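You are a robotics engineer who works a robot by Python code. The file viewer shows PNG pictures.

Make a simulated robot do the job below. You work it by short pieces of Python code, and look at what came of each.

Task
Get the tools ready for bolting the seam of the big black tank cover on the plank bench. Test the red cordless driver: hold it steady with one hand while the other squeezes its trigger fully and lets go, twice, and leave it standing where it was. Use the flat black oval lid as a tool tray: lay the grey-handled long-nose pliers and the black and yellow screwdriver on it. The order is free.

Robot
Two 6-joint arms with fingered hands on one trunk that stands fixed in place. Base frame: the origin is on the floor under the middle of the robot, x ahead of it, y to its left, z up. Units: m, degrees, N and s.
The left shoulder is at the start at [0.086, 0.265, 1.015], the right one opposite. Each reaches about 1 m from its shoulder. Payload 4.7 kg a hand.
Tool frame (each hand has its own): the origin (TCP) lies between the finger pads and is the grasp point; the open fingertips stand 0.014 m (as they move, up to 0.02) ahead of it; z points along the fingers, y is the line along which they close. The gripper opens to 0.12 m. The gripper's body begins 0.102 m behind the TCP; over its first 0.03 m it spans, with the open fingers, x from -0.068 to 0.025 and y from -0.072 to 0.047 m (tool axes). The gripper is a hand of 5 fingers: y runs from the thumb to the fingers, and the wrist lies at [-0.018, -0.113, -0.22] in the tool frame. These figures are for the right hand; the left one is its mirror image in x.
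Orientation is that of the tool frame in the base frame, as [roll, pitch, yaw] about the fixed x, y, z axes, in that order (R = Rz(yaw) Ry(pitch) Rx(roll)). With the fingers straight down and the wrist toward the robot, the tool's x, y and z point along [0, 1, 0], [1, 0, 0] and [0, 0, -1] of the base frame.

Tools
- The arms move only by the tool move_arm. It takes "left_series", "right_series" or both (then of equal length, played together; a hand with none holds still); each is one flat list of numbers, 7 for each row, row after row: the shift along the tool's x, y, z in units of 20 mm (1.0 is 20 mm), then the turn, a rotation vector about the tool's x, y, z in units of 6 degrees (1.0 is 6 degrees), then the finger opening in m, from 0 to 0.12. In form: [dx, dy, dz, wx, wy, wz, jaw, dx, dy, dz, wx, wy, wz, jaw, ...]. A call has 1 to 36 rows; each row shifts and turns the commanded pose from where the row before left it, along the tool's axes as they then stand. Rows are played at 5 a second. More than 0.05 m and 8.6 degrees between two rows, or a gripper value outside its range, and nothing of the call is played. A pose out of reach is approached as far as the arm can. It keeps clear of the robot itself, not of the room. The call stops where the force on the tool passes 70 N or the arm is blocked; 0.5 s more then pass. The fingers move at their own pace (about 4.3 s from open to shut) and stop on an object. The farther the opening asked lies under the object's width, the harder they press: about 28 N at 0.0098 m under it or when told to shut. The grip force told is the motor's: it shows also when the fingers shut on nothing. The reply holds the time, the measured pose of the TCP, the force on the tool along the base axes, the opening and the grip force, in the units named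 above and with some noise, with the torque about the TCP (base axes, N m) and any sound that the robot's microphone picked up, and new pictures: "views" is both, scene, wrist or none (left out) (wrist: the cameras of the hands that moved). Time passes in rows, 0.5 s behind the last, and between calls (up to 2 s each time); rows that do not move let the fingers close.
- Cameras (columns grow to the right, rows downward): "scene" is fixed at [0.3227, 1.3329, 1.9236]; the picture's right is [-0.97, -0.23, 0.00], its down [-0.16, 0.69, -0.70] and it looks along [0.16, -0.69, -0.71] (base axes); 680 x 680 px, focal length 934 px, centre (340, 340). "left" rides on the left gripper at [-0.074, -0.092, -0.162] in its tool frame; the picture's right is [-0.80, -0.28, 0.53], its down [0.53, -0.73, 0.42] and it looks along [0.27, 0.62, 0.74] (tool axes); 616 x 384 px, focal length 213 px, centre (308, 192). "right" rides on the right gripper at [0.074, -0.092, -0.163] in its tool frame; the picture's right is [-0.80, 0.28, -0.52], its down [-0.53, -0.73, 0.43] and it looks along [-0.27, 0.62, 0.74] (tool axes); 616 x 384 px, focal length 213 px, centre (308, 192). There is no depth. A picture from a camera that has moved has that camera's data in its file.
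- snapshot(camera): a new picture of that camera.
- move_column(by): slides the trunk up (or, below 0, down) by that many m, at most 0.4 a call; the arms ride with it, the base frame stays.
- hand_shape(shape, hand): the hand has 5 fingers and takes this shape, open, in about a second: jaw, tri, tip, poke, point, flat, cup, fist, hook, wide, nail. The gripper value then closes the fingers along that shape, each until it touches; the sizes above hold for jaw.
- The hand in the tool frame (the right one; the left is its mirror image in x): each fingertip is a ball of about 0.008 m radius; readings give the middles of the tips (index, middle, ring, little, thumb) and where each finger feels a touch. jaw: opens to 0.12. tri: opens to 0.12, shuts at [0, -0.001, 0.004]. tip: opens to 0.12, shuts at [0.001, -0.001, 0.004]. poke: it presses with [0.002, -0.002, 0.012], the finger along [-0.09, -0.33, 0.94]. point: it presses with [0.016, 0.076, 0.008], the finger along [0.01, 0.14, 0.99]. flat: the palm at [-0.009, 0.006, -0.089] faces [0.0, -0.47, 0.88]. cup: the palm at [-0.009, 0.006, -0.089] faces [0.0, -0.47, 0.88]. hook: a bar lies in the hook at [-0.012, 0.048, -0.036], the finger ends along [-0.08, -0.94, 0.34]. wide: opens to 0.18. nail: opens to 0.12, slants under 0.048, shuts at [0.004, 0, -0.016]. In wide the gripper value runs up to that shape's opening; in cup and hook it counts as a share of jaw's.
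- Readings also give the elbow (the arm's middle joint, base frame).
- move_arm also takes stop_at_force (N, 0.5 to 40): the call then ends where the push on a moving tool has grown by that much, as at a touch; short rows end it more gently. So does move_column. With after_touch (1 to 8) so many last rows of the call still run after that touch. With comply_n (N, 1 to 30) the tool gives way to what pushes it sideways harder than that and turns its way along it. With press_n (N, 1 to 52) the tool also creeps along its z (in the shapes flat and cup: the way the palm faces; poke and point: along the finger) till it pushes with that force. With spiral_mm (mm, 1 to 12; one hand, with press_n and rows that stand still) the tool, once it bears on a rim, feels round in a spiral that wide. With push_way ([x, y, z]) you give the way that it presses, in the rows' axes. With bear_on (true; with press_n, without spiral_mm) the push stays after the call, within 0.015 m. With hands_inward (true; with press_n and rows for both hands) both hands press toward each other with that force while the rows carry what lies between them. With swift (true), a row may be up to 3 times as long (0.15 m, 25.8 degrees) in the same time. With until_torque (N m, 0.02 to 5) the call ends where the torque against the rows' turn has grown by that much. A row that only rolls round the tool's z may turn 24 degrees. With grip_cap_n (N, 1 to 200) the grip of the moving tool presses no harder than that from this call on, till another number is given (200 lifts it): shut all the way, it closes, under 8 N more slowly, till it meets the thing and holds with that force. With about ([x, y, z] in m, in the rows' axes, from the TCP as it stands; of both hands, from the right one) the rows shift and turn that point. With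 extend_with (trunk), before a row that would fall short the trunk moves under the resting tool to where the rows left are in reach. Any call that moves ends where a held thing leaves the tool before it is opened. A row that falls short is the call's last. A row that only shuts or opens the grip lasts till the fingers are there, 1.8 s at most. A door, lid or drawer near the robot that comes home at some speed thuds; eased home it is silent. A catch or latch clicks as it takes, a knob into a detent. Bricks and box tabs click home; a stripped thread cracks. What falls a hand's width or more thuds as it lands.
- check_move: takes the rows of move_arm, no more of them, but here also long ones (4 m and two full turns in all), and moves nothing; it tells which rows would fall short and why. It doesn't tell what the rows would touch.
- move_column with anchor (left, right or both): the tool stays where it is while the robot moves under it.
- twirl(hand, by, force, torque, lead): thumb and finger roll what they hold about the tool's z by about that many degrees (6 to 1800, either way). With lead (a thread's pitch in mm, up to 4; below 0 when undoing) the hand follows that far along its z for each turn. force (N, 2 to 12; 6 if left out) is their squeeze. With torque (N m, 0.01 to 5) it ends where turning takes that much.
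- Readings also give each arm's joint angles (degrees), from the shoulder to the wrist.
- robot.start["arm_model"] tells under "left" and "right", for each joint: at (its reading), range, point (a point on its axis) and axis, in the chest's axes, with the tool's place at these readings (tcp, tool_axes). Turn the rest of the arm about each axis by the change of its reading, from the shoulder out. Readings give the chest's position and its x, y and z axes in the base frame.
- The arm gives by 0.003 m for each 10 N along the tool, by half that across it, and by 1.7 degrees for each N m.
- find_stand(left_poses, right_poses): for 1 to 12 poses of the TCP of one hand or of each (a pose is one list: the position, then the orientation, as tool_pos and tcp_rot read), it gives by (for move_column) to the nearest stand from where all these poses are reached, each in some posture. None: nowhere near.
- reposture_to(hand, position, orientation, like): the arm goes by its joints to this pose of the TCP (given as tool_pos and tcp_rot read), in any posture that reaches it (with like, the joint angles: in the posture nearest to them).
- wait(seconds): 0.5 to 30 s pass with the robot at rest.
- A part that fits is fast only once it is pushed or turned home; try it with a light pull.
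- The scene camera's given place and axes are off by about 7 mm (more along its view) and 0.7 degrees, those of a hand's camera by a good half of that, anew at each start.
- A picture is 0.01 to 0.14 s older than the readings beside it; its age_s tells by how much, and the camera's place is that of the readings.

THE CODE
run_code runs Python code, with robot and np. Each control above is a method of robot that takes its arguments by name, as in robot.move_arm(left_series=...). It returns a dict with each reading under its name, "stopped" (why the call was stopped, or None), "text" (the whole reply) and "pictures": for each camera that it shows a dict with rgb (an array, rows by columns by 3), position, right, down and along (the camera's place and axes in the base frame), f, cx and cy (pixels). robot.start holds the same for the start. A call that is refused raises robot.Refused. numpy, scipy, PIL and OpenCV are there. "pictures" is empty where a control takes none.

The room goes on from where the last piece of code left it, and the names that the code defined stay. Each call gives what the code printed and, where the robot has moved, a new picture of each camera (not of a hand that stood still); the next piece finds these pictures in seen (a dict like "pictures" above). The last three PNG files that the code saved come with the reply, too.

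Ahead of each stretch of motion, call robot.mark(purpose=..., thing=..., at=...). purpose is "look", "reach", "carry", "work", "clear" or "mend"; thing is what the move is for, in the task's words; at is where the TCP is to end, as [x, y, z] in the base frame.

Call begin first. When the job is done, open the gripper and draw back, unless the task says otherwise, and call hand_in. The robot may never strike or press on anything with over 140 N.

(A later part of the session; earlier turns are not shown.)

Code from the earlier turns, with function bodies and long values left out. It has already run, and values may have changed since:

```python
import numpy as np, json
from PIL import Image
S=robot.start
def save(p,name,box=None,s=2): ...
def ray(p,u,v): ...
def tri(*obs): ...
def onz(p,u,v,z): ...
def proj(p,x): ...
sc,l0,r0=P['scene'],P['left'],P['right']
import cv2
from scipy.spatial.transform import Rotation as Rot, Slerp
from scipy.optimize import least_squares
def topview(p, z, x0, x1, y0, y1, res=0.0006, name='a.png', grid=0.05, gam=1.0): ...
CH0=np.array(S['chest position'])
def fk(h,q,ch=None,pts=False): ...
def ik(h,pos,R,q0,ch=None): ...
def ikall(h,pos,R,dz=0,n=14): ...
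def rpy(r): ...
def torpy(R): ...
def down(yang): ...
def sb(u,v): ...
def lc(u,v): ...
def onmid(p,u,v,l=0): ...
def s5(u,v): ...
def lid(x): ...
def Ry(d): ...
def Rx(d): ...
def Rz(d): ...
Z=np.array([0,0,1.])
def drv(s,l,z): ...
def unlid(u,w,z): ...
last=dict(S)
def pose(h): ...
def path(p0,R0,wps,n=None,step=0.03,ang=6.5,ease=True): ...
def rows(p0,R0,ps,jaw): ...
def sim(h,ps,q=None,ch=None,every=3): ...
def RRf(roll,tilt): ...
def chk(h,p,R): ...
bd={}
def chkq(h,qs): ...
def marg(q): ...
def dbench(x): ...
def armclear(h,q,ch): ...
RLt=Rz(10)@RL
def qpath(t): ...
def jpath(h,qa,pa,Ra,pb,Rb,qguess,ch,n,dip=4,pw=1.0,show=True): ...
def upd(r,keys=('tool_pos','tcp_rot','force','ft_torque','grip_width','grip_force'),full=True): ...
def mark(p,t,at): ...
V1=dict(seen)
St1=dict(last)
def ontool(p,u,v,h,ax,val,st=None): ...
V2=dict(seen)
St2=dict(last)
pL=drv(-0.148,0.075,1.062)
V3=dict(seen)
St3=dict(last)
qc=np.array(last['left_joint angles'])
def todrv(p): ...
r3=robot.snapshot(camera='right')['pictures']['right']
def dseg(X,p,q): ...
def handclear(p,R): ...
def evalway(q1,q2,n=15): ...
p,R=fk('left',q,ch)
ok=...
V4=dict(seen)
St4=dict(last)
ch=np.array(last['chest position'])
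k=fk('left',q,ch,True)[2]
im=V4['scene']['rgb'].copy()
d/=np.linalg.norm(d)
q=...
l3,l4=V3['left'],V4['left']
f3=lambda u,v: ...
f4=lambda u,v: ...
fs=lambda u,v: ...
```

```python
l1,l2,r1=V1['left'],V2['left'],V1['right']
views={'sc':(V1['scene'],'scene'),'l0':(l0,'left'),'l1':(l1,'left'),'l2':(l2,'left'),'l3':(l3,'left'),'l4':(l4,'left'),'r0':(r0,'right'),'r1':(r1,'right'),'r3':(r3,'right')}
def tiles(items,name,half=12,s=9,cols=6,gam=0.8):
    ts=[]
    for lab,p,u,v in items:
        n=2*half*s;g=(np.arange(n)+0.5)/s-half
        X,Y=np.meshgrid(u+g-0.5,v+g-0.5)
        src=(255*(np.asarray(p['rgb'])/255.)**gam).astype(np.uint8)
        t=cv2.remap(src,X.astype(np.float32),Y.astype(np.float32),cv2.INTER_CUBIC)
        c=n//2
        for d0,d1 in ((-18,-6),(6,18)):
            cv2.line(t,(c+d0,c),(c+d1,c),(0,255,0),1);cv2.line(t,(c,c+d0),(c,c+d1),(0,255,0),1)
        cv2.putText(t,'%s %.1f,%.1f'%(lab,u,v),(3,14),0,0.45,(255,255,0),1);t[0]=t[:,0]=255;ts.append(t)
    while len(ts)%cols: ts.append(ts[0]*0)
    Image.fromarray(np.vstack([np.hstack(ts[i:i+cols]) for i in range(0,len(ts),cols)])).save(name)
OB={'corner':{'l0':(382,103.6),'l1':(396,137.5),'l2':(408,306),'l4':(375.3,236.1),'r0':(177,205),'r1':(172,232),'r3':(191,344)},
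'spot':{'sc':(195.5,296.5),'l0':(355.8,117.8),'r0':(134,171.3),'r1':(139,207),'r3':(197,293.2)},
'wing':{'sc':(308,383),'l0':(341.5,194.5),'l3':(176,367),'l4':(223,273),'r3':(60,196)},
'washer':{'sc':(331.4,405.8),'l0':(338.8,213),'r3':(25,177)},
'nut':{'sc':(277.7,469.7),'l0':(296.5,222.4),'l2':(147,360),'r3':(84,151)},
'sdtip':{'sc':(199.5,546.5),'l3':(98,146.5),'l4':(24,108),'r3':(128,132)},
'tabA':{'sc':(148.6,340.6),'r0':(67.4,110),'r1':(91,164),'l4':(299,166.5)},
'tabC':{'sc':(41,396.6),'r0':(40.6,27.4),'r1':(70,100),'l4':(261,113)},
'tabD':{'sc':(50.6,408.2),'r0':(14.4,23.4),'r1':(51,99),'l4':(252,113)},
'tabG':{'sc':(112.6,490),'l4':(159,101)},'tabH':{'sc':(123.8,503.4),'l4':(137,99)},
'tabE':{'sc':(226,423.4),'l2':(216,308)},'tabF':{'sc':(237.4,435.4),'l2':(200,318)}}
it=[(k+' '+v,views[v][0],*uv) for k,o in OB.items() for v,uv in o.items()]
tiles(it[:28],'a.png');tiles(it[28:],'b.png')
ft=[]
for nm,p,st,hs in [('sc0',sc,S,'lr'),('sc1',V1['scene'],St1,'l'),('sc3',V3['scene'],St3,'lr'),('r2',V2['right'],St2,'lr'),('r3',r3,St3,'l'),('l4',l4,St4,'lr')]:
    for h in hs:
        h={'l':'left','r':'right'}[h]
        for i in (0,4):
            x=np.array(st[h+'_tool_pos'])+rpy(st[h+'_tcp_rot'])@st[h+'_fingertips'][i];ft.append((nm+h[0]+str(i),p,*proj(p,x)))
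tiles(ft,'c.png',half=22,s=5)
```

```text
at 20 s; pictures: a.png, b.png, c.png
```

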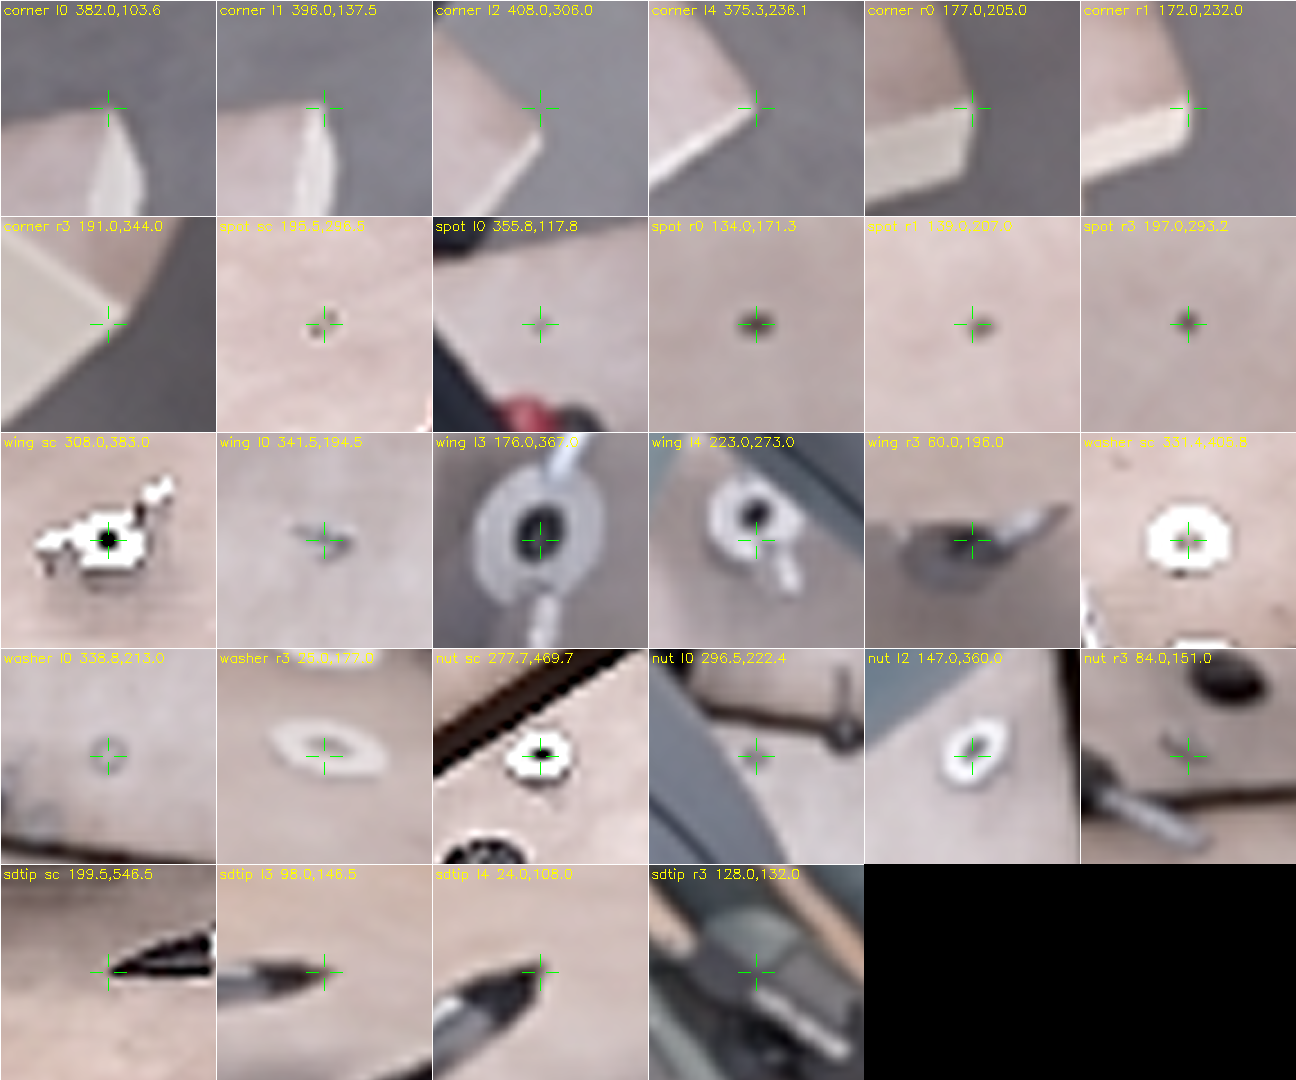

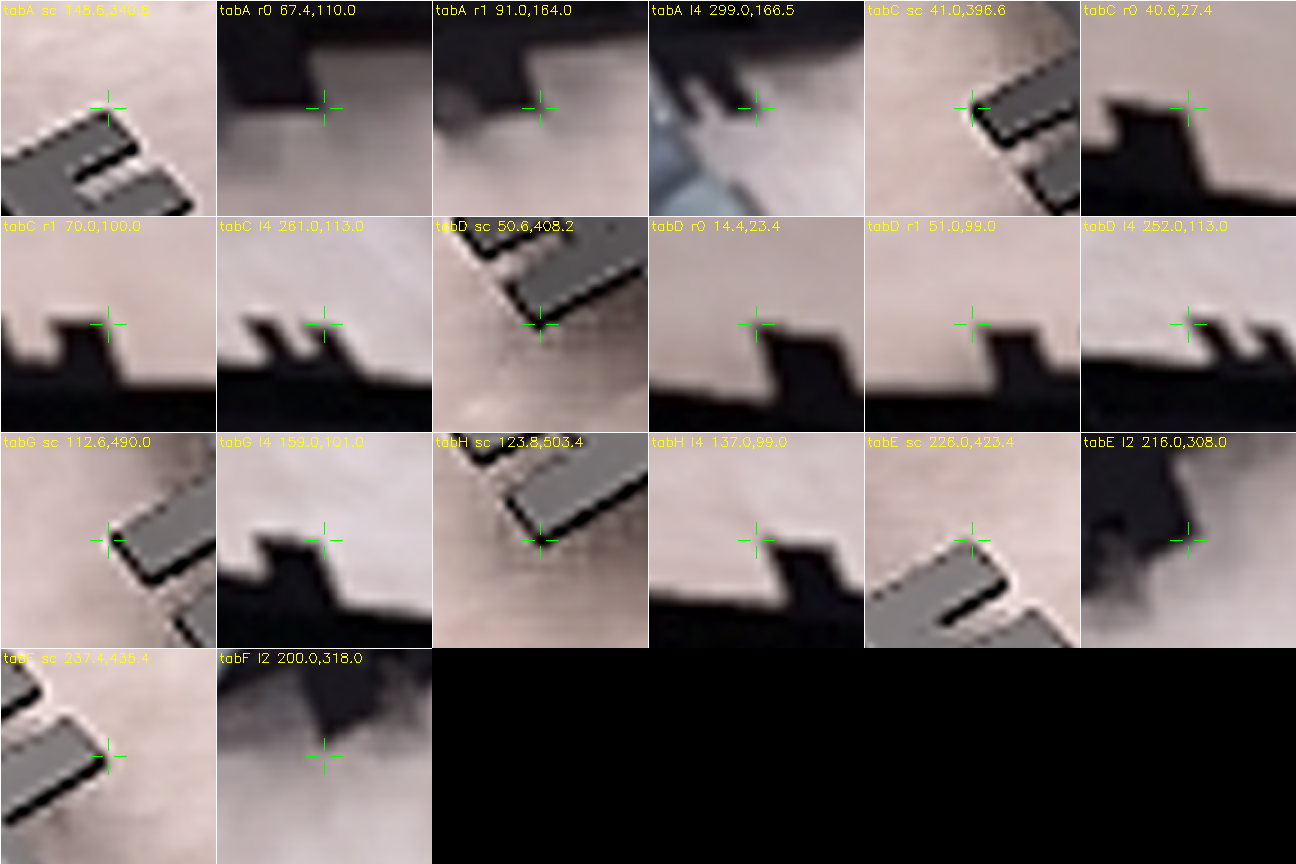

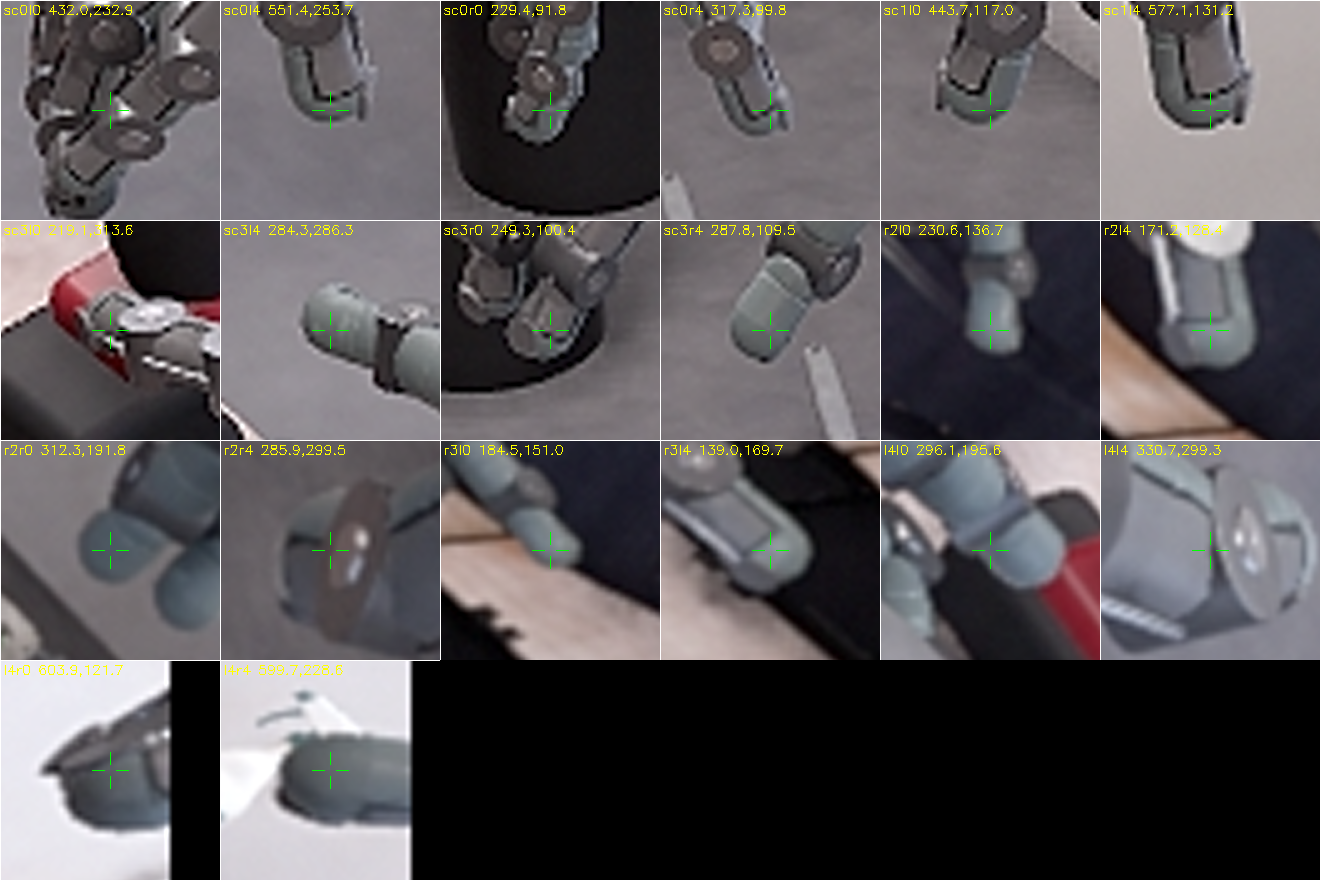

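```python
OB['corner'].update(l1=(395.8,136.7),l2=(408.3,309),r1=(171.8,231),r3=(193.3,342.8),r0=(177,204.2))
OB['spot']['r1']=(139.9,207.2)
OB['wing']={'sc':(308,383),'l3':(176,366.2),'l4':(223,270),'r3':(59.5,195.5)}
OB['washer']['r3']=(25.4,176.1);OB['nut']={'sc':(277.8,469.5),'l0':(296.5,222.4),'l2':(147.3,359.2)}
OB['sdtip']={'sc':(199.5,546.5),'l3':(99,146.5),'l4':(24.8,107)}
OB['tabA'].update(r1=(90.5,164),l4=(299,166.3));OB['tabC'].update(r0=(39.7,27.3),r1=(69.7,99.4),l4=(261.4,113.2))
OB['tabD'].update(sc=(50.6,407.4),r0=(14.4,23.8),r1=(52,99.6),l4=(252.3,112.4))
OB['tabG']['l4']=(158.5,101);OB['tabH'].update(sc=(123.9,503),l4=(138.6,99.3));OB['tabE']['l2']=(217,307.6);OB['tabF']['l2']=(200.2,316.4)
c3=lambda u,v:f3(u,v)[1:];c4=lambda u,v:f4(u,v)[1:]
for nm,u3,u4,us in [('s1',(665,345),(647,443),(714,438)),('s2',(826,540),(831,634),(921,328)),('s3',(560,437),(545,568),(737,570)),('sw',(565,595),(571,724),(825,590)),('tip',(402,82),(303,122),(68,752))]:
    OB[nm]={'l3':c3(*u3),'l4':c4(*u4),'sc':sb(*us)}
OB['s1o']={'sc':(219.3,250.6),'l0':(309.4,109)};OB['s2o']={'sc':(245.5,237.3),'l0':(325.2,105.4)}
FT=[]
def addft(p,cam,st,h,i,d,sig):
    x=np.array(st[h+'_tool_pos'])+rpy(st[h+'_tcp_rot'])@st[h+'_fingertips'][i];FT.append((p,cam,x,proj(p,x)+d,sig))
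addft(sc,'scene',S,'left',4,(-.4,-5.5),1.5);addft(sc,'scene',S,'right',4,(-2.8,-1.2),1.5);addft(sc,'scene',St1,'left',0,(-2.4,-4.8),1.5);addft(sc,'scene',St1,'left',4,(-2,-5.8),1.5)
addft(sc,'scene',St3,'left',4,(1.6,-2.6),1.2);addft(sc,'scene',St3,'right',4,(-1.6,-.2),1.2)
addft(V2['right'],'right',St2,'left',0,(.6,-.4),.8);addft(V2['right'],'right',St2,'left',4,(.4,-.4),1);addft(V2['right'],'right',St2,'right',0,(1,-.8),.8)
addft(r3,'right',St3,'left',0,(1.2,-1),.8);addft(r3,'right',St3,'left',4,(.4,.4),1)
addft(l4,'left',St4,'left',0,(7.6,.2),.8);addft(l4,'left',St4,'left',4,(9.7,-3),2);addft(l4,'left',St4,'right',0,(1,3.5),2.5);addft(l4,'left',St4,'right',4,(1.6,1.6),2.5)
CI={'scene':0,'left':1,'right':2}
def corr(p,e):
    M=np.array([p['right'],p['down'],p['along']]).T;M2=M@Rot.from_rotvec(e[3:]).as_matrix()
    q=dict(p);q.update(position=p['position']+M@e[:3],right=M2[:,0],down=M2[:,1],along=M2[:,2]);return q
def ba(extra=None):
    global CE,PT
    ks=list(OB);X0=[tri(*[(views[v][0],*uv) for v,uv in OB[k].items()])[0] for k in ks]
    sg=np.array([[.006,.006,.01,.01,.01,.01],[.004]*3+[.007]*3,[.004]*3+[.007]*3])
    def f(x):
        E=x[:18].reshape(3,6);X=x[18:].reshape(-1,3);vs={v:corr(p,E[CI[c]]) for v,(p,c) in views.items()}
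        r=[(E/sg).ravel()]
        for k,xx in zip(ks,X):
            for v,uv in OB[k].items(): r.append((proj(vs[v],xx)-uv)/0.6)
        for p,c,xx,uv,s in FT: r.append((proj(corr(p,E[CI[c]]),xx)-uv)/s)
        D=dict(zip(ks,X));r.append([(D['corner'][2]-D['spot'][2])/.001,(D['washer'][2]-0.0015-D['spot'][2])/.001,(D['s1'][2]-D['s2'][2])/.0005,(D['s1'][2]-D['s1o'][2])/.0005]+[(D['tab'+c][2]-D['tabA'][2])/.001 for c in 'CDEFGH'])
        if extra: r.append(extra(D))
        return np.concatenate(r)
    s=least_squares(f,np.r_[np.zeros(18),np.ravel(X0)],loss='soft_l1',x_scale=0.01)
    CE=s.x[:18].reshape(3,6);PT=dict(zip(ks,s.x[18:].reshape(-1,3)))
    print('rms',np.sqrt(np.mean(s.fun**2)),np.abs(s.fun).max());print(CE)
    for k in ks: print(k,PT[k])
ba()
def cal(p,c): return corr(p,CE[CI[c]])
```

```text
rms 0.6063649848548128 2.3175885780670553
[[ 0.0004  0.0054  0.0001  0.0023 -0.0009  0.0108]
 [-0.0062 -0.0011 -0.0056 -0.0036 -0.0064 -0.0036]
 [-0.0019  0.0002  0.0001 -0.0024  0.0023  0.0033]]
corner [0.7653 0.2671 0.9493]
spot [0.7807 0.3499 0.9493]
wing [0.5643 0.4939 0.9565]
washer [0.5252 0.523  0.9507]
nut [0.5682 0.645  0.9532]
sdtip [0.6259 0.7802 0.9611]
tabA [0.8093 0.4698 0.9635]
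tabC [0.9141 0.6025 0.9635]
tabD [0.8928 0.6174 0.9636]
tabG [0.7586 0.7264 0.9629]
tabH [0.7372 0.7418 0.9628]
tabE [0.6527 0.5941 0.9639]
tabF [0.6325 0.6102 0.9637]
s1 [0.6949 0.4384 1.1284]
s2 [0.6699 0.403  1.1284]
s3 [0.6936 0.439  1.101 ]
sw [0.6863 0.4187 1.0817]
tip [0.7801 0.518  1.1136]
s1o [0.6945 0.4403 1.1286]
s2o [0.6678 0.4078 1.1302]
at 20 s; pictures: none, as the robot has not moved
```

```python
T=np.array([0.7801,0.518,0]);an=np.radians(55.3);a=np.array([np.cos(an),np.sin(an),0]);b=np.cross(Z,a);ZA=1.1143
for nm,v,uv in [('trig top front','l4',c4(512,598)),('trig bot front','l4',c4(441,688)),('trig bot rear','l4',c4(490,735)),('h rear top','l4',c4(700,820)),('h rear bot','l4',c4(500,1070)),('h front','l4',c4(478,760)),
 ('trig top front','l3',c3(522,473)),('trig bot front','l3',c3(438,545)),('h rear top','l3',c3(672,735)),('h rear bot','l3',c3(428,1003)),('seam f','sc',sb(583,333)),('seam r','sc',sb(966,135)),('cap c','r3',(196.6,211))]:
    p=cal(*views[v]);print(nm,v,onmid(p,*uv) if v!='r3' else todrv(onz(p,*uv,ZA)))
def ring(s,r): return [drv(s,r*np.cos(t),ZA+r*np.sin(t)) for t in np.linspace(0,2*np.pi,40)]
def model():
    M=[ring(-0.109,.0305),ring(-0.189,.0305),ring(-0.196,.031),[drv(0,0,ZA),drv(-0.2,0,ZA)]]
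    for l in (-.006,.006): M.append([drv(-0.118,l,1.054),drv(-0.106,l,1.053),drv(-0.104,l,1.078),drv(-0.116,l,1.079)])
    M.append([drv(-0.161,0,1.075),drv(-0.17,0,1.0)]);return M
def over(p,box,s,M):
    im=np.array(Image.fromarray((255*(np.asarray(p['rgb'])/255.)**0.7).astype(np.uint8)).crop(box).resize(((box[2]-box[0])*s,(box[3]-box[1])*s),Image.LANCZOS))
    for L in M: cv2.polylines(im,[np.array([(proj(p,x)-box[:2])*s for x in L]).round().astype(np.int32)],False,(0,255,0),1)
    return im
Image.fromarray(np.hstack([over(cal(V4['scene'],'scene'),(130,195,290,345),5,model()),over(cal(r3,'right'),(110,150,260,300),5,model())])).save('a.png')
Image.fromarray(np.hstack([over(cal(l3,'left'),(310,190,470,350),5,model()),over(cal(l4,'left'),(290,80,450,240),5,model())])).save('b.png')
```

```text
trig top front l4 [-0.1025  1.0793]
trig bot front l4 [-0.1028  1.0536]
trig bot rear l4 [-0.1178  1.0555]
h rear top l4 [-0.1599  1.0784]
h rear bot l4 [-0.1694  1.0041]
h front l4 [-0.1194  1.0495]
trig top front l3 [-0.1024  1.0806]
trig bot front l3 [-0.1017  1.0543]
h rear top l3 [-0.1596  1.0766]
h rear bot l3 [-0.1697  1.0021]
seam f sc [-0.1069  1.1402]
seam r sc [-0.1881  1.1388]
cap c r3 [-0.195  0.004  1.114]
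at 20 s; pictures: a.png, b.png
```

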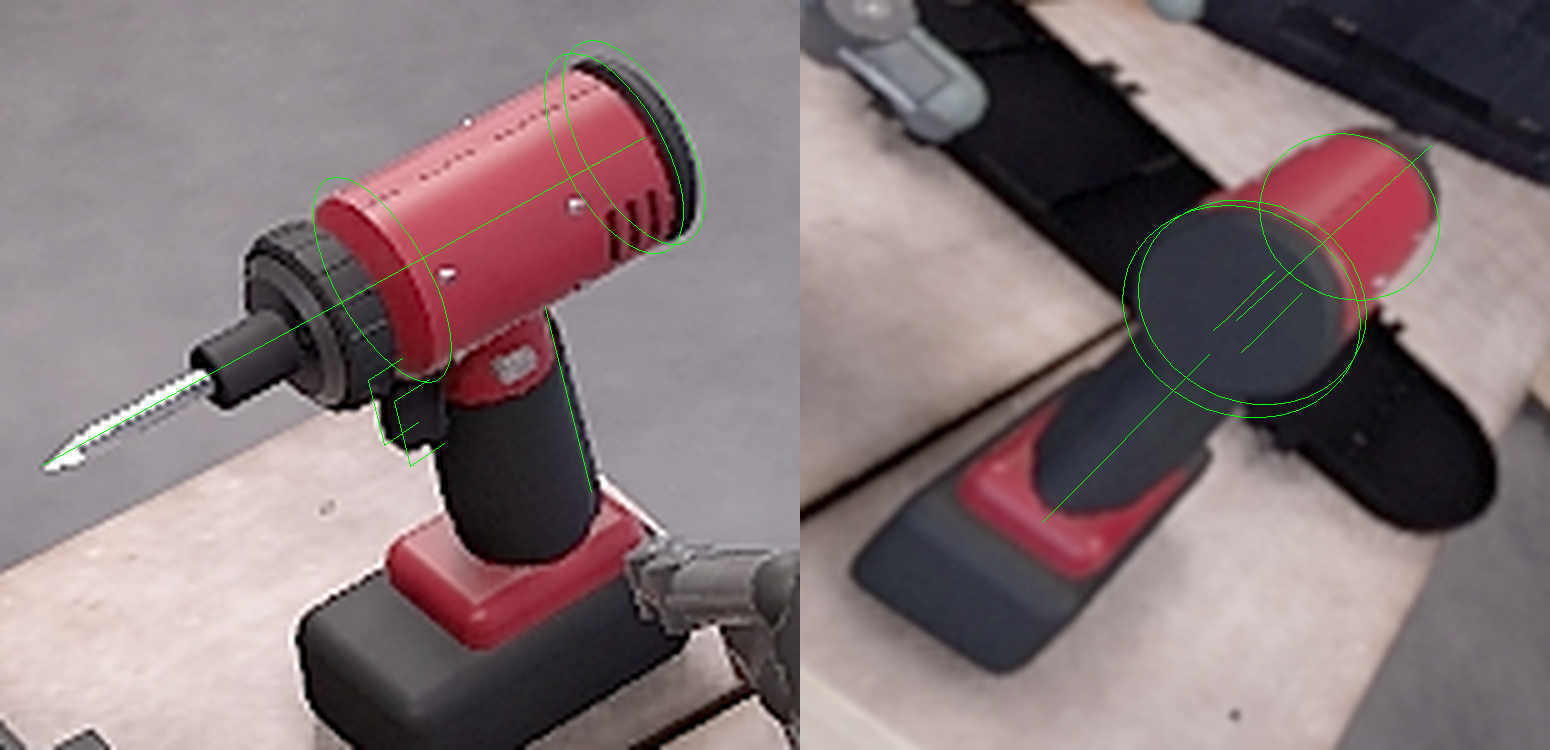

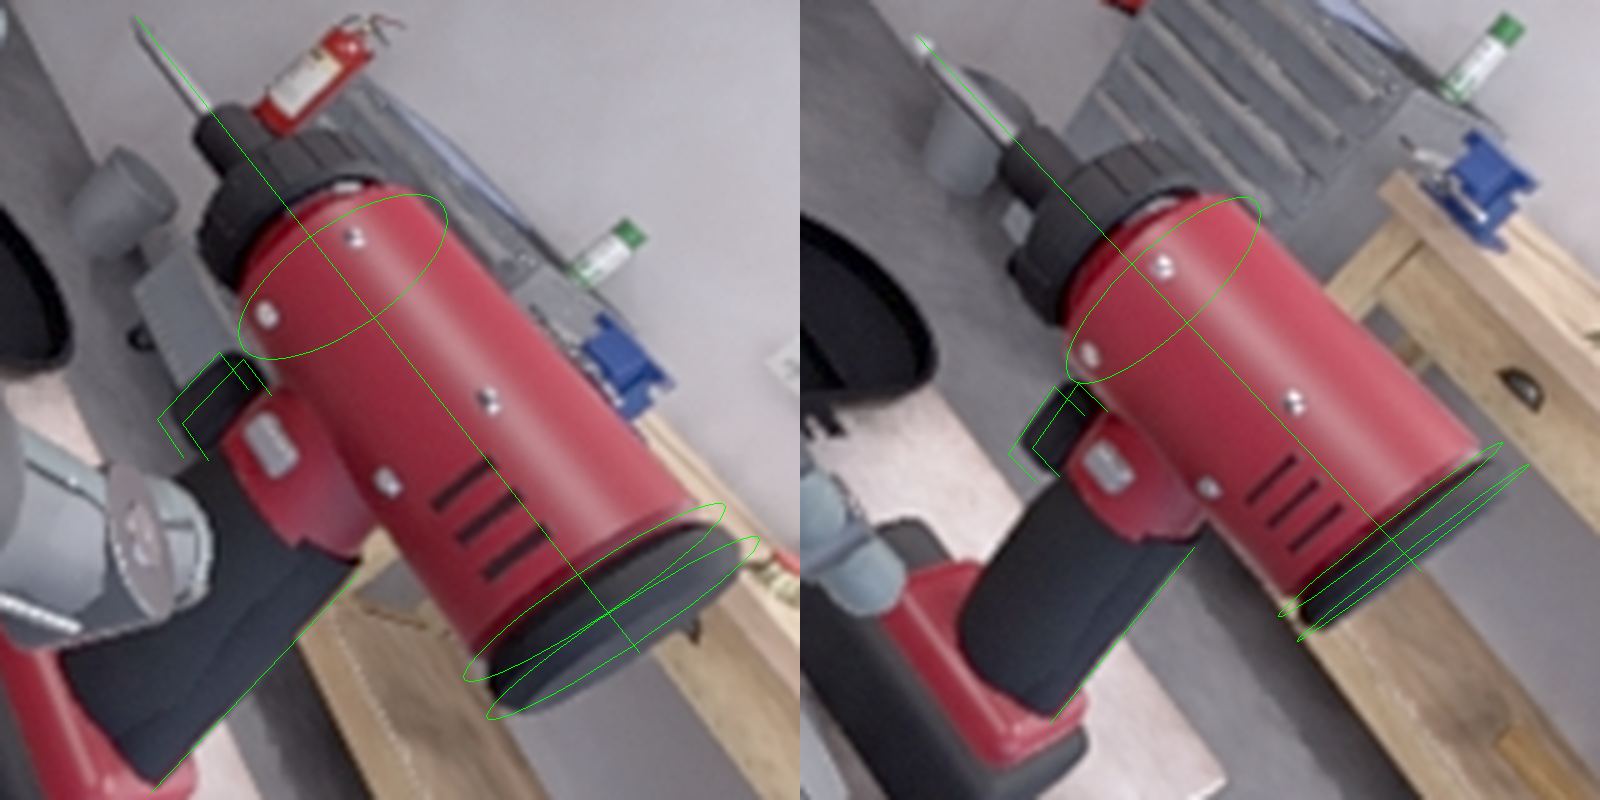

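```python
T=T+0.001*b;ZA=1.1135;E0=onz(cal(sc,'scene'),480.75,498,0.949)
RR0=np.array([Z,-b,a]).T;RL=np.array([-Z,a,-b]).T
RR=RRf(215,-33);pR=drv(-0.178,0,ZA)-RR@[0,0,0.006]
RLt=Rz(6)@RL@Ry(3);pL=drv(-0.136,0.05,1.067)
pr=path(*pose('right'),[(pR-0.05*RR[:,2],RR),(pR,RR)],step=0.013,ang=7)
pl=path(*pose('left'),[(drv(-0.15,0.08,1.065),RLt),(pL,RLt)],n=len(pr),step=0.01,ang=3)
q=np.array(last['left_joint angles']);m=[]
for p_,R_ in pl:
    q,e=ik('left',p_,R_,q,ch);m.append(armclear('left',q,ch))
print(len(pr),np.min(m,0),q.round(0))
q=sim('right',pr);print(marg(q))
LS=rows(*pose('left'),pl,0.082);RS=rows(*pose('right'),pr,0.08)
c=robot.check_move(left_series=LS,right_series=RS)['text'];print(c)
if c.startswith('every') and np.min(m)>0.07:
    mark('reach','red cordless driver',pR)
    upd(robot.move_arm(left_series=LS,right_series=RS));print(pL,pR)
```

```text
17 [0.147 0.088 0.141] [ 10.  50.   0. 129.   2. -55. 136.]
0 [0.684 0.227 1.226] [ 73. -14.   0.  91.  27. -82. -17.] err 0.0 elb [ 0.45 -0.07  1.04] wr [0.57 0.03 1.33]
3 [0.679 0.252 1.204] [ 69. -15.   0.  88.  40. -74. -34.] err 0.0 elb [ 0.44 -0.07  1.02] wr [0.59 0.03 1.29]
6 [0.674 0.279 1.179] [ 67. -15.   0.  80.  58. -69. -57.] err 0.0 elb [ 0.44 -0.08  1.01] wr [0.63 0.04 1.24]
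9 [0.669 0.306 1.155] [ 69. -14.   0.  66.  76. -69. -83.] err 0.0 elb [ 0.44 -0.08  1.02] wr [0.68 0.06 1.2 ]
12 [0.668 0.335 1.133] [  74.  -14.    0.   50.   88.  -72. -104.] err 0.0 elb [ 0.45 -0.07  1.06] wr [0.71 0.09 1.18]
15 [0.676 0.363 1.118] [  79.  -15.    0.   39.   91.  -70. -112.] err 0.0 elb [ 0.45 -0.06  1.08] wr [0.72 0.12 1.16]
16 [0.677 0.367 1.116] [  79.  -15.    0.   37.   91.  -70. -113.] err 0.0 elb [ 0.45 -0.05  1.09] wr [0.72 0.13 1.16]
0.16758322797916492
right hand would fall short: row 15, 16, 17 (row 15: the arm would meet the robot's body; short by 0.005 m and 0.0 degrees; no clear posture reaches the last pose from here; with extend_with the robot looks for a place from which the rows are in reach)
left fingertips at the last pose, as now bent (base frame): [[0.69, 0.482, 1.067], [0.608, 0.46, 1.06], [0.597, 0.462, 1.041], [0.589, 0.464, 1.028], [0.636, 0.386, 1.067]]
right fingertips at the last pose, as now bent (base frame): [[0.635, 0.395, 1.138], [0.649, 0.398, 1.151], [0.689, 0.311, 1.162], [0.698, 0.307, 1.173], [0.715, 0.344, 1.084]]
at 20 s; pictures: scene
```

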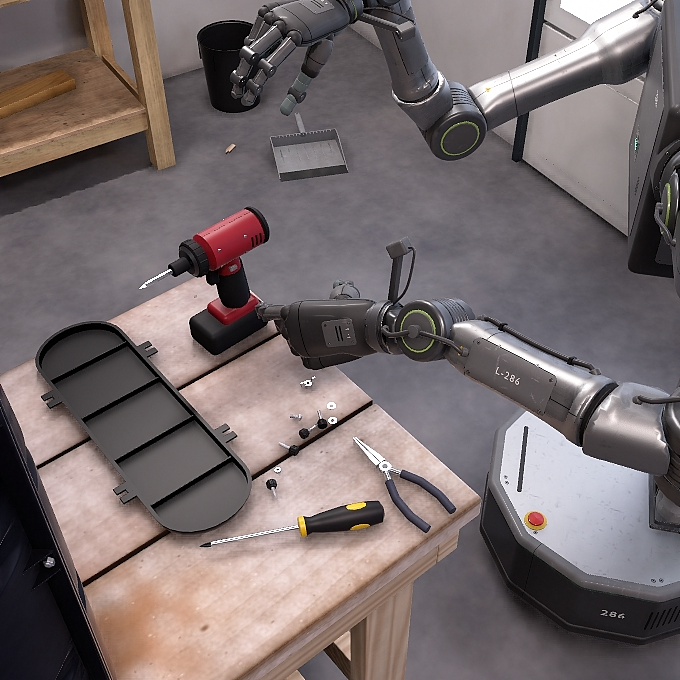

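```python
def short(t): return t.split('\n')[0][:150]+' | '+(t.split('\n')[1][:150] if 'short' in t.split('\n')[1] else '')
print('right alone',short(robot.check_move(right_series=RS)['text']))
print('left alone',short(robot.check_move(left_series=LS)['text']))
for roll,tilt in ((215,33),(215,37),(225,37),(235,37),(205,37)):
    R=RRf(roll,-tilt);p=drv(-0.178,0,ZA)-R@[0,0,0.006]
    pr_=path(*pose('right'),[(p-0.05*R[:,2],R)],n=10)+[(p+d*a,R) for d in np.arange(-0.02,0.03,0.004)]
    print(roll,tilt,'(row 16 is the grasp)',short(robot.check_move(right_series=rows(*pose('right'),pr_,0.08))['text']))
```

```text
right alone right hand would fall short: row 15, 16, 17 (row 15: the arm would meet the robot's body; short by 0.005 m and 0.0 degrees; no clear posture reaches t | 
left alone every row is in reach | 
215 33 (row 16 is the grasp) right hand would fall short: row 11, 12, 13, 14, 15, 16, 17, 18, 19, 20, 21, 22, 23 (row 11: the arm would meet the robot's body; short by 0.007 m and | 
215 37 (row 16 is the grasp) right hand would fall short: row 12, 13, 14, 15, 16, 17, 18, 19, 20, 21, 22, 23 (row 12: the arm would meet the robot's body; short by 0.004 m and 0.0 | 
225 37 (row 16 is the grasp) right hand would fall short: row 14, 15, 16, 17, 18, 19, 20, 21, 22, 23 (row 14: the arm would meet the robot's body; short by 0.004 m and 0.0 degrees | 
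235 37 (row 16 is the grasp) right hand would fall short: row 12, 13, 14, 15, 16, 17, 18, 19, 20, 21, 22, 23 (row 12: the arm would meet the robot's body; short by 0.005 m and 0.0 | 
205 37 (row 16 is the grasp) right hand would fall short: row 11, 12, 13, 14, 15, 16, 17, 18, 19, 20, 21, 22, 23 (row 11: the arm would meet the robot's body; short by 0.01 m and  |
at 20 s; pictures: scene
```

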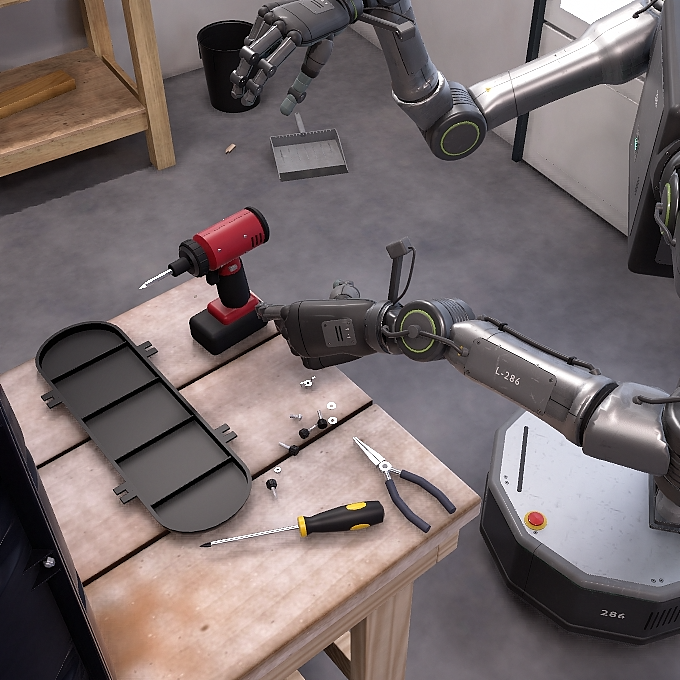

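```python
def chkq(h,qs):
    p0,R0=fk(h,last[h+'_joint angles'],ch)
    return robot.check_move(**{h+'_series':rows(p0,R0,[fk(h,q,ch) for q in qs],0.09)})['text']
for wr in ([26,-60,-15],[90,-70,-110]):
  for q0_ in (70,80,85,90,95,100,105,110):
    lo,hi=-20,2
    for k in range(6):
        m=(lo+hi)/2
        tx=chkq('right',[[80,-2,0,60]+wr,[q0_,2,0,45]+wr,[q0_,m,0,40]+wr])
        if tx.startswith('every'): hi=m
        else: lo=m
    print(wr,q0_,round(hi,2),bd.get(q0_),fk('right',[q0_,hi,0,40]+wr,ch,True)[2][5].round(3))
print(fk('right',last['right_joint angles'],ch)[0]-pose('right')[0],fk('right',S['right_joint angles'])[0]-S['right_tool_pos'])
```

```text
[26, -60, -15] 70 -15.19 -16.53125 [0.719 0.096 1.075]
[26, -60, -15] 80 -13.81 -15.09375 [0.719 0.116 1.185]
[26, -60, -15] 85 -12.78 -14.375 [0.714 0.122 1.241]
[26, -60, -15] 90 -11.06 -12.9375 [0.707 0.121 1.3  ]
[26, -60, -15] 95 -9.34 -10.78125 [0.696 0.119 1.358]
[26, -60, -15] 100 -7.28 -9.34375 [0.68  0.114 1.418]
[26, -60, -15] 105 -4.88 -7.1875 [0.66  0.105 1.478]
[26, -60, -15] 110 -2.12 None [0.636 0.091 1.539]
[90, -70, -110] 70 -15.19 -16.53125 [0.719 0.096 1.075]
[90, -70, -110] 80 -13.81 -15.09375 [0.719 0.116 1.185]
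[90, -70, -110] 85 -12.44 -14.375 [0.716 0.118 1.242]
[90, -70, -110] 90 -11.06 -12.9375 [0.707 0.121 1.3  ]
[90, -70, -110] 95 -9.34 -10.78125 [0.695 0.119 1.358]
[90, -70, -110] 100 -6.94 -9.34375 [0.682 0.111 1.419]
[90, -70, -110] 105 -4.53 -7.1875 [0.662 0.101 1.48 ]
[90, -70, -110] 110 -1.78 None [0.637 0.087 1.541]
[-0.004  -0.0022  0.0044] [-0.0027 -0.0003  0.0032]
at 20 s; pictures: scene
```

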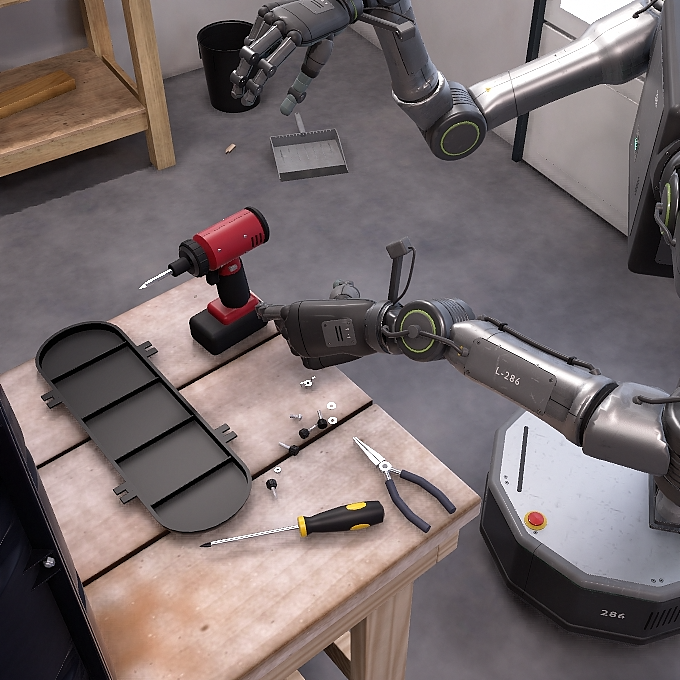

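```python
import re
def maxs(R,dzz):
    p=drv(-0.178,0,ZA+dzz)-R@[0,0,0.006];ds=np.arange(-0.022,0.022,0.002)
    pr_=path(*pose('right'),[(p-0.06*R[:,2],R)],n=8)+[(p+d*a,R) for d in ds]
    t=robot.check_move(right_series=rows(*pose('right'),pr_,0.08))['text']
    m=re.search(r'\(row (\d+): (.*?); short by ([\d.]+)',t)
    return (round(-0.178+ds[int(m[1])-9]-float(m[3])/0.82,4) if int(m[1])>8 else m[0]) if m else 'all'
for dzz in (0.03,0.05,0.07):
    print('lower',dzz)
    for roll in (215,225,235):
        print('  ',roll,[(t,str(maxs(RRf(roll,-t),dzz))) for t in (31,35,39)])
    for yw in (6,10,14):
        q,e=ik('left',drv(-0.136,0.004,1.067),Rz(yw)@RL,[18,50,0,124,12,-50,131],ch-[0,0,dzz]);q2,e=ik('left',drv(-0.145,0.05,1.067),Rz(yw)@RL,q,ch-[0,0,dzz])
        print('   left yaw',yw,q.round(0),armclear('left',q,ch-[0,0,dzz]),armclear('left',q2,ch-[0,0,dzz]))
```

```text
lower 0.03
   215 [(31, '-0.2049'), (35, '-0.1929'), (39, '-0.1937')]
   225 [(31, '-0.2049'), (35, '-0.1897'), (39, '-0.1909')]
   235 [(31, '-0.2146'), (35, '-0.1981'), (39, '-0.1929')]
   left yaw 6 [ 18.  43.   0. 126.   2. -57. 131.] (np.float64(0.115), np.float64(0.085), np.float64(0.131)) (np.float64(0.136), np.float64(0.083), np.float64(0.138))
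   left yaw 10 [ 19.  39.   0. 127.  -3. -62. 130.] (np.float64(0.124), np.float64(0.097), np.float64(0.14)) (np.float64(0.131), np.float64(0.091), np.float64(0.148))
   left yaw 14 [ 20.  36.   0. 128.  -8. -66. 128.] (np.float64(0.135), np.float64(0.109), np.float64(0.149)) (np.float64(0.13), np.float64(0.099), np.float64(0.158))
lower 0.05
   215 [(31, '-0.1957'), (35, '-0.1889'), (39, '-0.1929')]
   225 [(31, '-0.1981'), (35, '-0.1861'), (39, '-0.1897')]
   235 [(31, '-0.2085'), (35, '-0.1921'), (39, '-0.1909')]
   left yaw 6 [ 20.  45.   0. 126.   3. -60. 131.] (np.float64(0.102), np.float64(0.073), np.float64(0.131)) (np.float64(0.125), np.float64(0.072), np.float64(0.138))
   left yaw 10 [ 21.  41.   0. 128.  -1. -65. 130.] (np.float64(0.11), np.float64(0.083), np.float64(0.14)) (np.float64(0.117), np.float64(0.078), np.float64(0.148))
   left yaw 14 [ 22.  38.   0. 128.  -6. -69. 128.] (np.float64(0.121), np.float64(0.094), np.float64(0.149)) (np.float64(0.114), np.float64(0.083), np.float64(0.158))
lower 0.07
   215 [(31, '-0.1877'), (35, '-0.1861'), (39, '-0.1917')]
   225 [(31, '-0.1877'), (35, '-0.1829'), (39, '-0.1889')]
   235 [(31, '-0.2017'), (35, '-0.1861'), (39, '-0.1889')]
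   left yaw 6 [ 22.  47.   0. 127.   5. -62. 132.] (np.float64(0.089), np.float64(0.06), np.float64(0.131)) (np.float64(0.115), np.float64(0.062), np.float64(0.138))
   left yaw 10 [ 23.  43.   0. 128.   1. -67. 130.] (np.float64(0.096), np.float64(0.07), np.float64(0.14)) (np.float64(0.104), np.float64(0.065), np.float64(0.148))
   left yaw 14 [ 24.  39.   0. 129.  -4. -72. 129.] (np.float64(0.106), np.float64(0.081), np.float64(0.149)) (np.float64(0.099), np.float64(0.068), np.float64(0.158))
at 20 s; pictures: scene
```

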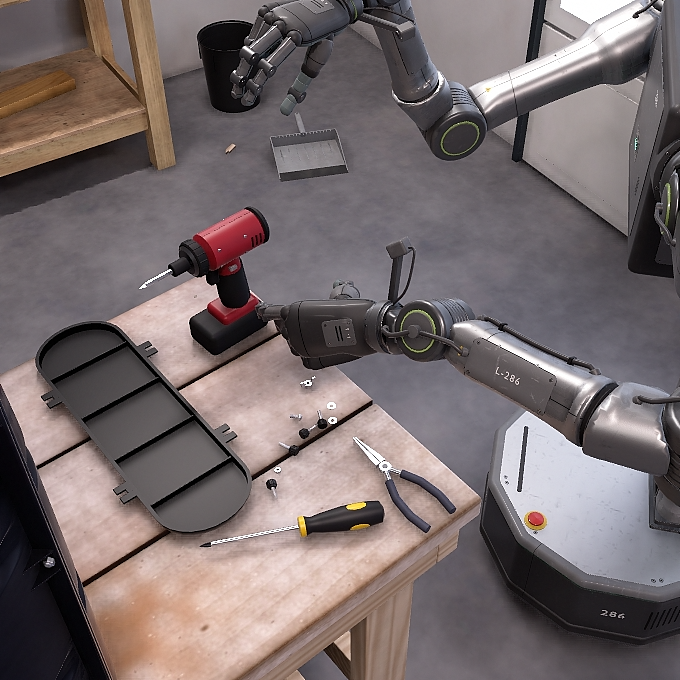

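```python
TIPS=np.array([[0.01,0.036,0.007],[-0.01,0.036,0.008],[0,-0.036,0.005]])
res=[]
for roll in (205,213,221,229):
    for tilt in (30,33,36):
        for sk in (-4,0,4,8):
            R=RRf(roll,0)@Rx(sk)@Ry(tilt)
            m=maxs(R,0.06)
            if isinstance(m,str): continue
            ss=m+(TIPS-[0,0,0.006])@R.T@a
            res.append((round(ss.min(),4),roll,tilt,sk,m,ss.round(4)))
res.sort(key=lambda r:-r[0])
for r in res[:10]: print(*r)
```

```text
-0.1882 229 36 4 -0.1849 [-0.1874 -0.1749 -0.1882]
-0.19 229 36 0 -0.1849 [-0.19   -0.1774 -0.1857]
-0.1902 221 36 4 -0.1869 [-0.1894 -0.1769 -0.1902]
-0.1907 221 33 0 -0.1861 [-0.1907 -0.179  -0.1869]
-0.1912 221 36 0 -0.1861 [-0.1912 -0.1786 -0.1869]
-0.1915 221 30 -4 -0.1849 [-0.1915 -0.1807 -0.1833]
-0.1927 213 30 -4 -0.1861 [-0.1927 -0.1819 -0.1845]
-0.1932 221 33 -4 -0.1861 [-0.1932 -0.1815 -0.1844]
-0.1935 229 33 0 -0.1889 [-0.1935 -0.1818 -0.1897]
-0.194 213 33 -4 -0.1869 [-0.194  -0.1823 -0.1852]
at 20 s; pictures: scene
```

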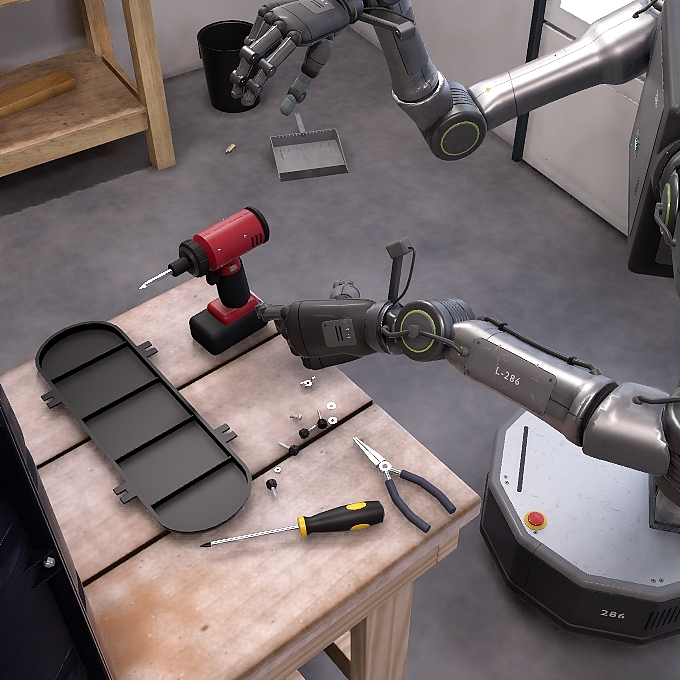

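```python
LOW=0.065
RR=RRf(226,0)@Rx(1)@Ry(35);x0=RRf(226,0)[:,0];pR=drv(-0.182,0,ZA)-RR@[0,0,0.006]-0.002*x0
print(maxs(RR,LOW))
RLt=Rz(11)@RL;pL=drv(-0.15,0.07,1.066)
pr=path(*pose('right'),[(pR-0.04*RR[:,2]+Z*LOW,RR)],step=0.013,ang=7)
pl=path(*pose('left'),[(pL+Z*LOW,RLt)],n=len(pr),step=0.01,ang=3)
q=np.array(last['left_joint angles']);m=[];qs=[]
for p_,R_ in pl:
    q,e=ik('left',p_,R_,q,ch);m.append(armclear('left',q,ch));qs.append(q[1])
print(len(pr),np.min(m,0),q.round(0),np.round(qs),'after lowering',armclear('left',q,ch-Z*LOW),np.min([handclear(*x) for x in pl],0))
LS=rows(*pose('left'),pl,0.08);RS=rows(*pose('right'),pr,0.078)
c=robot.check_move(left_series=LS,right_series=RS)['text'];print(c)
if c.startswith('every') and min(armclear('left',q,ch-Z*LOW))>0.065 and max(qs)<97:
    mark('reach','red cordless driver',pr[-1][0]-Z*LOW)
    r=upd(robot.move_arm(left_series=LS,right_series=RS))
    if r['stopped'] is None and np.abs(np.array(r['left_joint angles'])-q).max()<4:
        upd(robot.move_column(by=-LOW));print(pL,pr[-1][0]-Z*LOW)
```

```text
-0.1829
11 [0.122 0.077 0.195] [ 14.  54.   0. 136.   0. -68. 143.] [91. 90. 88. 85. 81. 76. 71. 66. 60. 56. 54.] after lowering (np.float64(0.122), np.float64(0.074), np.float64(0.154)) [0.0168 0.0594 0.1705 0.3126]
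every row is in reach
left fingertips at the last pose, as now bent (base frame): [[0.662, 0.484, 1.131], [0.583, 0.455, 1.122], [0.572, 0.455, 1.102], [0.565, 0.456, 1.089], [0.616, 0.384, 1.131]]
right fingertips at the last pose, as now bent (base frame): [[0.633, 0.352, 1.23], [0.649, 0.355, 1.241], [0.691, 0.268, 1.237], [0.702, 0.263, 1.246], [0.703, 0.307, 1.158]]
t: 23.7
left_tool_pos: [0.636, 0.4358, 1.131]
left_tcp_rot: [170.2, 89.6, 146.5]
left_force: [0.6, -0.1, -0.2]
left_ft_torque: [-0.01, -0.03, 0.0]
left_grip_width: 0.0817
left_grip_force: 0.1
left_shape: tip
left_fingertips: [[-0.0001, 0.048, 0.0052], [0.0095, -0.0038, -0.0564], [0.0297, -0.0078, -0.066], [0.0434, -0.0102, -0.0741], [0.0003, -0.05, 0.0033]]
left_joint angles: [13.8, 55.4, 0.0, 137.4, 0.6, -69.1, 143.1]
left_elbow: [0.1847, 0.6124, 0.9408]
right_tool_pos: [0.6724, 0.3258, 1.1987]
right_tcp_rot: [119.9, 34.5, -170.8]
right_force: [0.0, -0.1, -0.2]
right_ft_torque: [-0.02, 0.02, 0.03]
right_grip_width: 0.0774
right_grip_force: 0.0
right_shape: tri
right_fingertips: [[0.0098, 0.0468, 0.0053], [-0.0106, 0.0469, 0.0053], [-0.0305, -0.0087, -0.0659], [-0.0429, -0.0098, -0.0732], [0.0003, -0.0482, 0.0024]]
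right_joint angles: [78.3, -11.2, 0.0, 49.7, 95.7, -69.2, -94.2]
right_elbow: [0.4643, -0.0787, 1.0852]
left joints allow a turn about the tool's z of: [70.0, -30.0]
right joints allow a turn about the tool's z of: [20.0, -30.0]
trunk travel left (down, up): [-0.645, 0.295]
chest position: [0.0045, 0.004, 1.1682]
chest axes: [[1.0, 0.0, -0.0043], [0.0, 1.0, -0.0027], [0.0043, 0.0027, 1.0]]
t: 25.2
left_tool_pos: [0.6353, 0.4365, 1.068]
left_tcp_rot: [156.2, 89.6, 132.5]
left_force: [-0.3, -0.2, 0.3]
left_ft_torque: [0.01, -0.01, 0.0]
left_grip_width: 0.0817
left_grip_force: 0.1
left_shape: tip
left_fingertips: [[-0.0001, 0.048, 0.0052], [0.0095, -0.0038, -0.0564], [0.0297, -0.0078, -0.066], [0.0434, -0.0102, -0.0741], [0.0003, -0.05, 0.0033]]
left_joint angles: [13.9, 55.5, 0.0, 137.4, 0.7, -69.1, 143.1]
left_elbow: [0.1853, 0.6142, 0.8794]
right_tool_pos: [0.6724, 0.3265, 1.1345]
right_tcp_rot: [119.9, 34.5, -170.8]
right_force: [0.6, -0.3, -0.7]
right_ft_torque: [0.01, 0.0, 0.03]
right_grip_width: 0.0774
right_grip_force: 0.0
right_shape: tri
right_fingertips: [[0.0098, 0.0468, 0.0053], [-0.0106, 0.0469, 0.0053], [-0.0305, -0.0087, -0.0659], [-0.0429, -0.0098, -0.0732], [0.0003, -0.0482, 0.0024]]
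right_joint angles: [78.5, -11.2, 0.0, 49.5, 95.8, -69.2, -94.3]
right_elbow: [0.4666, -0.0805, 1.0193]
trunk travel left (down, up): [-0.58, 0.36]
chest position: [0.0051, 0.0036, 1.1014]
chest axes: [[1.0, 0.0, -0.004], [0.0, 1.0, -0.0026], [0.004, 0.0026, 1.0]]
[0.6363 0.4351 1.066 ] [0.6706 0.3266 1.1337]
at 25 s; pictures: scene, right, left
```

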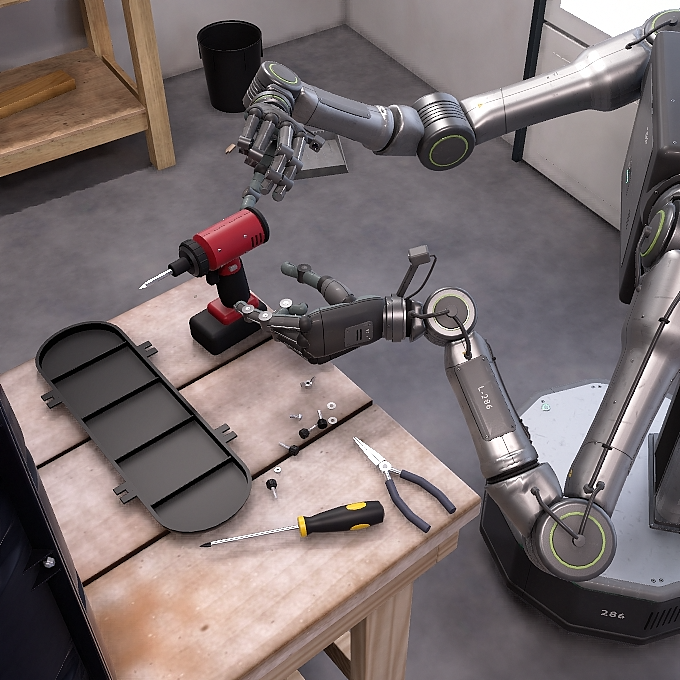

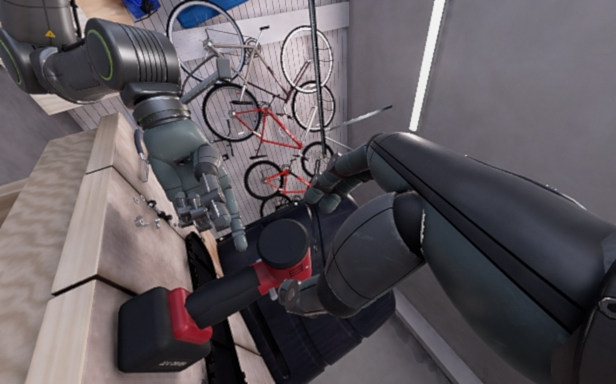

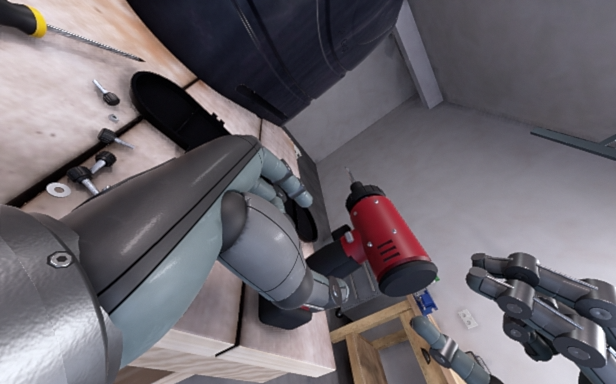

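```python
V5=dict(seen);St5=dict(last);ch=np.array(last['chest position'])
def model():
    M=[ring(-0.107,.0272),ring(-0.187,.0272),ring(-0.194,.0278),[drv(0,0,ZA),drv(-0.196,0,ZA)]]
    for l in (-.005,.005): M.append([drv(-0.118,l,1.056),drv(-0.107,l,1.056),drv(-0.105,l,1.08),drv(-0.116,l,1.08)])
    M.append([drv(-0.160,0,1.075),drv(-0.17,0,1.0)]);return M
def tipm():
    M=[]
    for h in ('left','right'):
        p,R=pose(h)
        for i in (0,4):
            x=p+R@last[h+'_fingertips'][i]
            for d in np.eye(3): M.append([x-d*.002,x+d*.002])
    return M
Image.fromarray(over(cal(V5['right'],'right'),(180,170,360,335),7,model()+tipm())).save('a.png')
Image.fromarray(over(cal(V5['left'],'left'),(280,160,510,350),6,model()+tipm())).save('b.png')
```

```text
at 25 s; pictures: a.png, b.png
```

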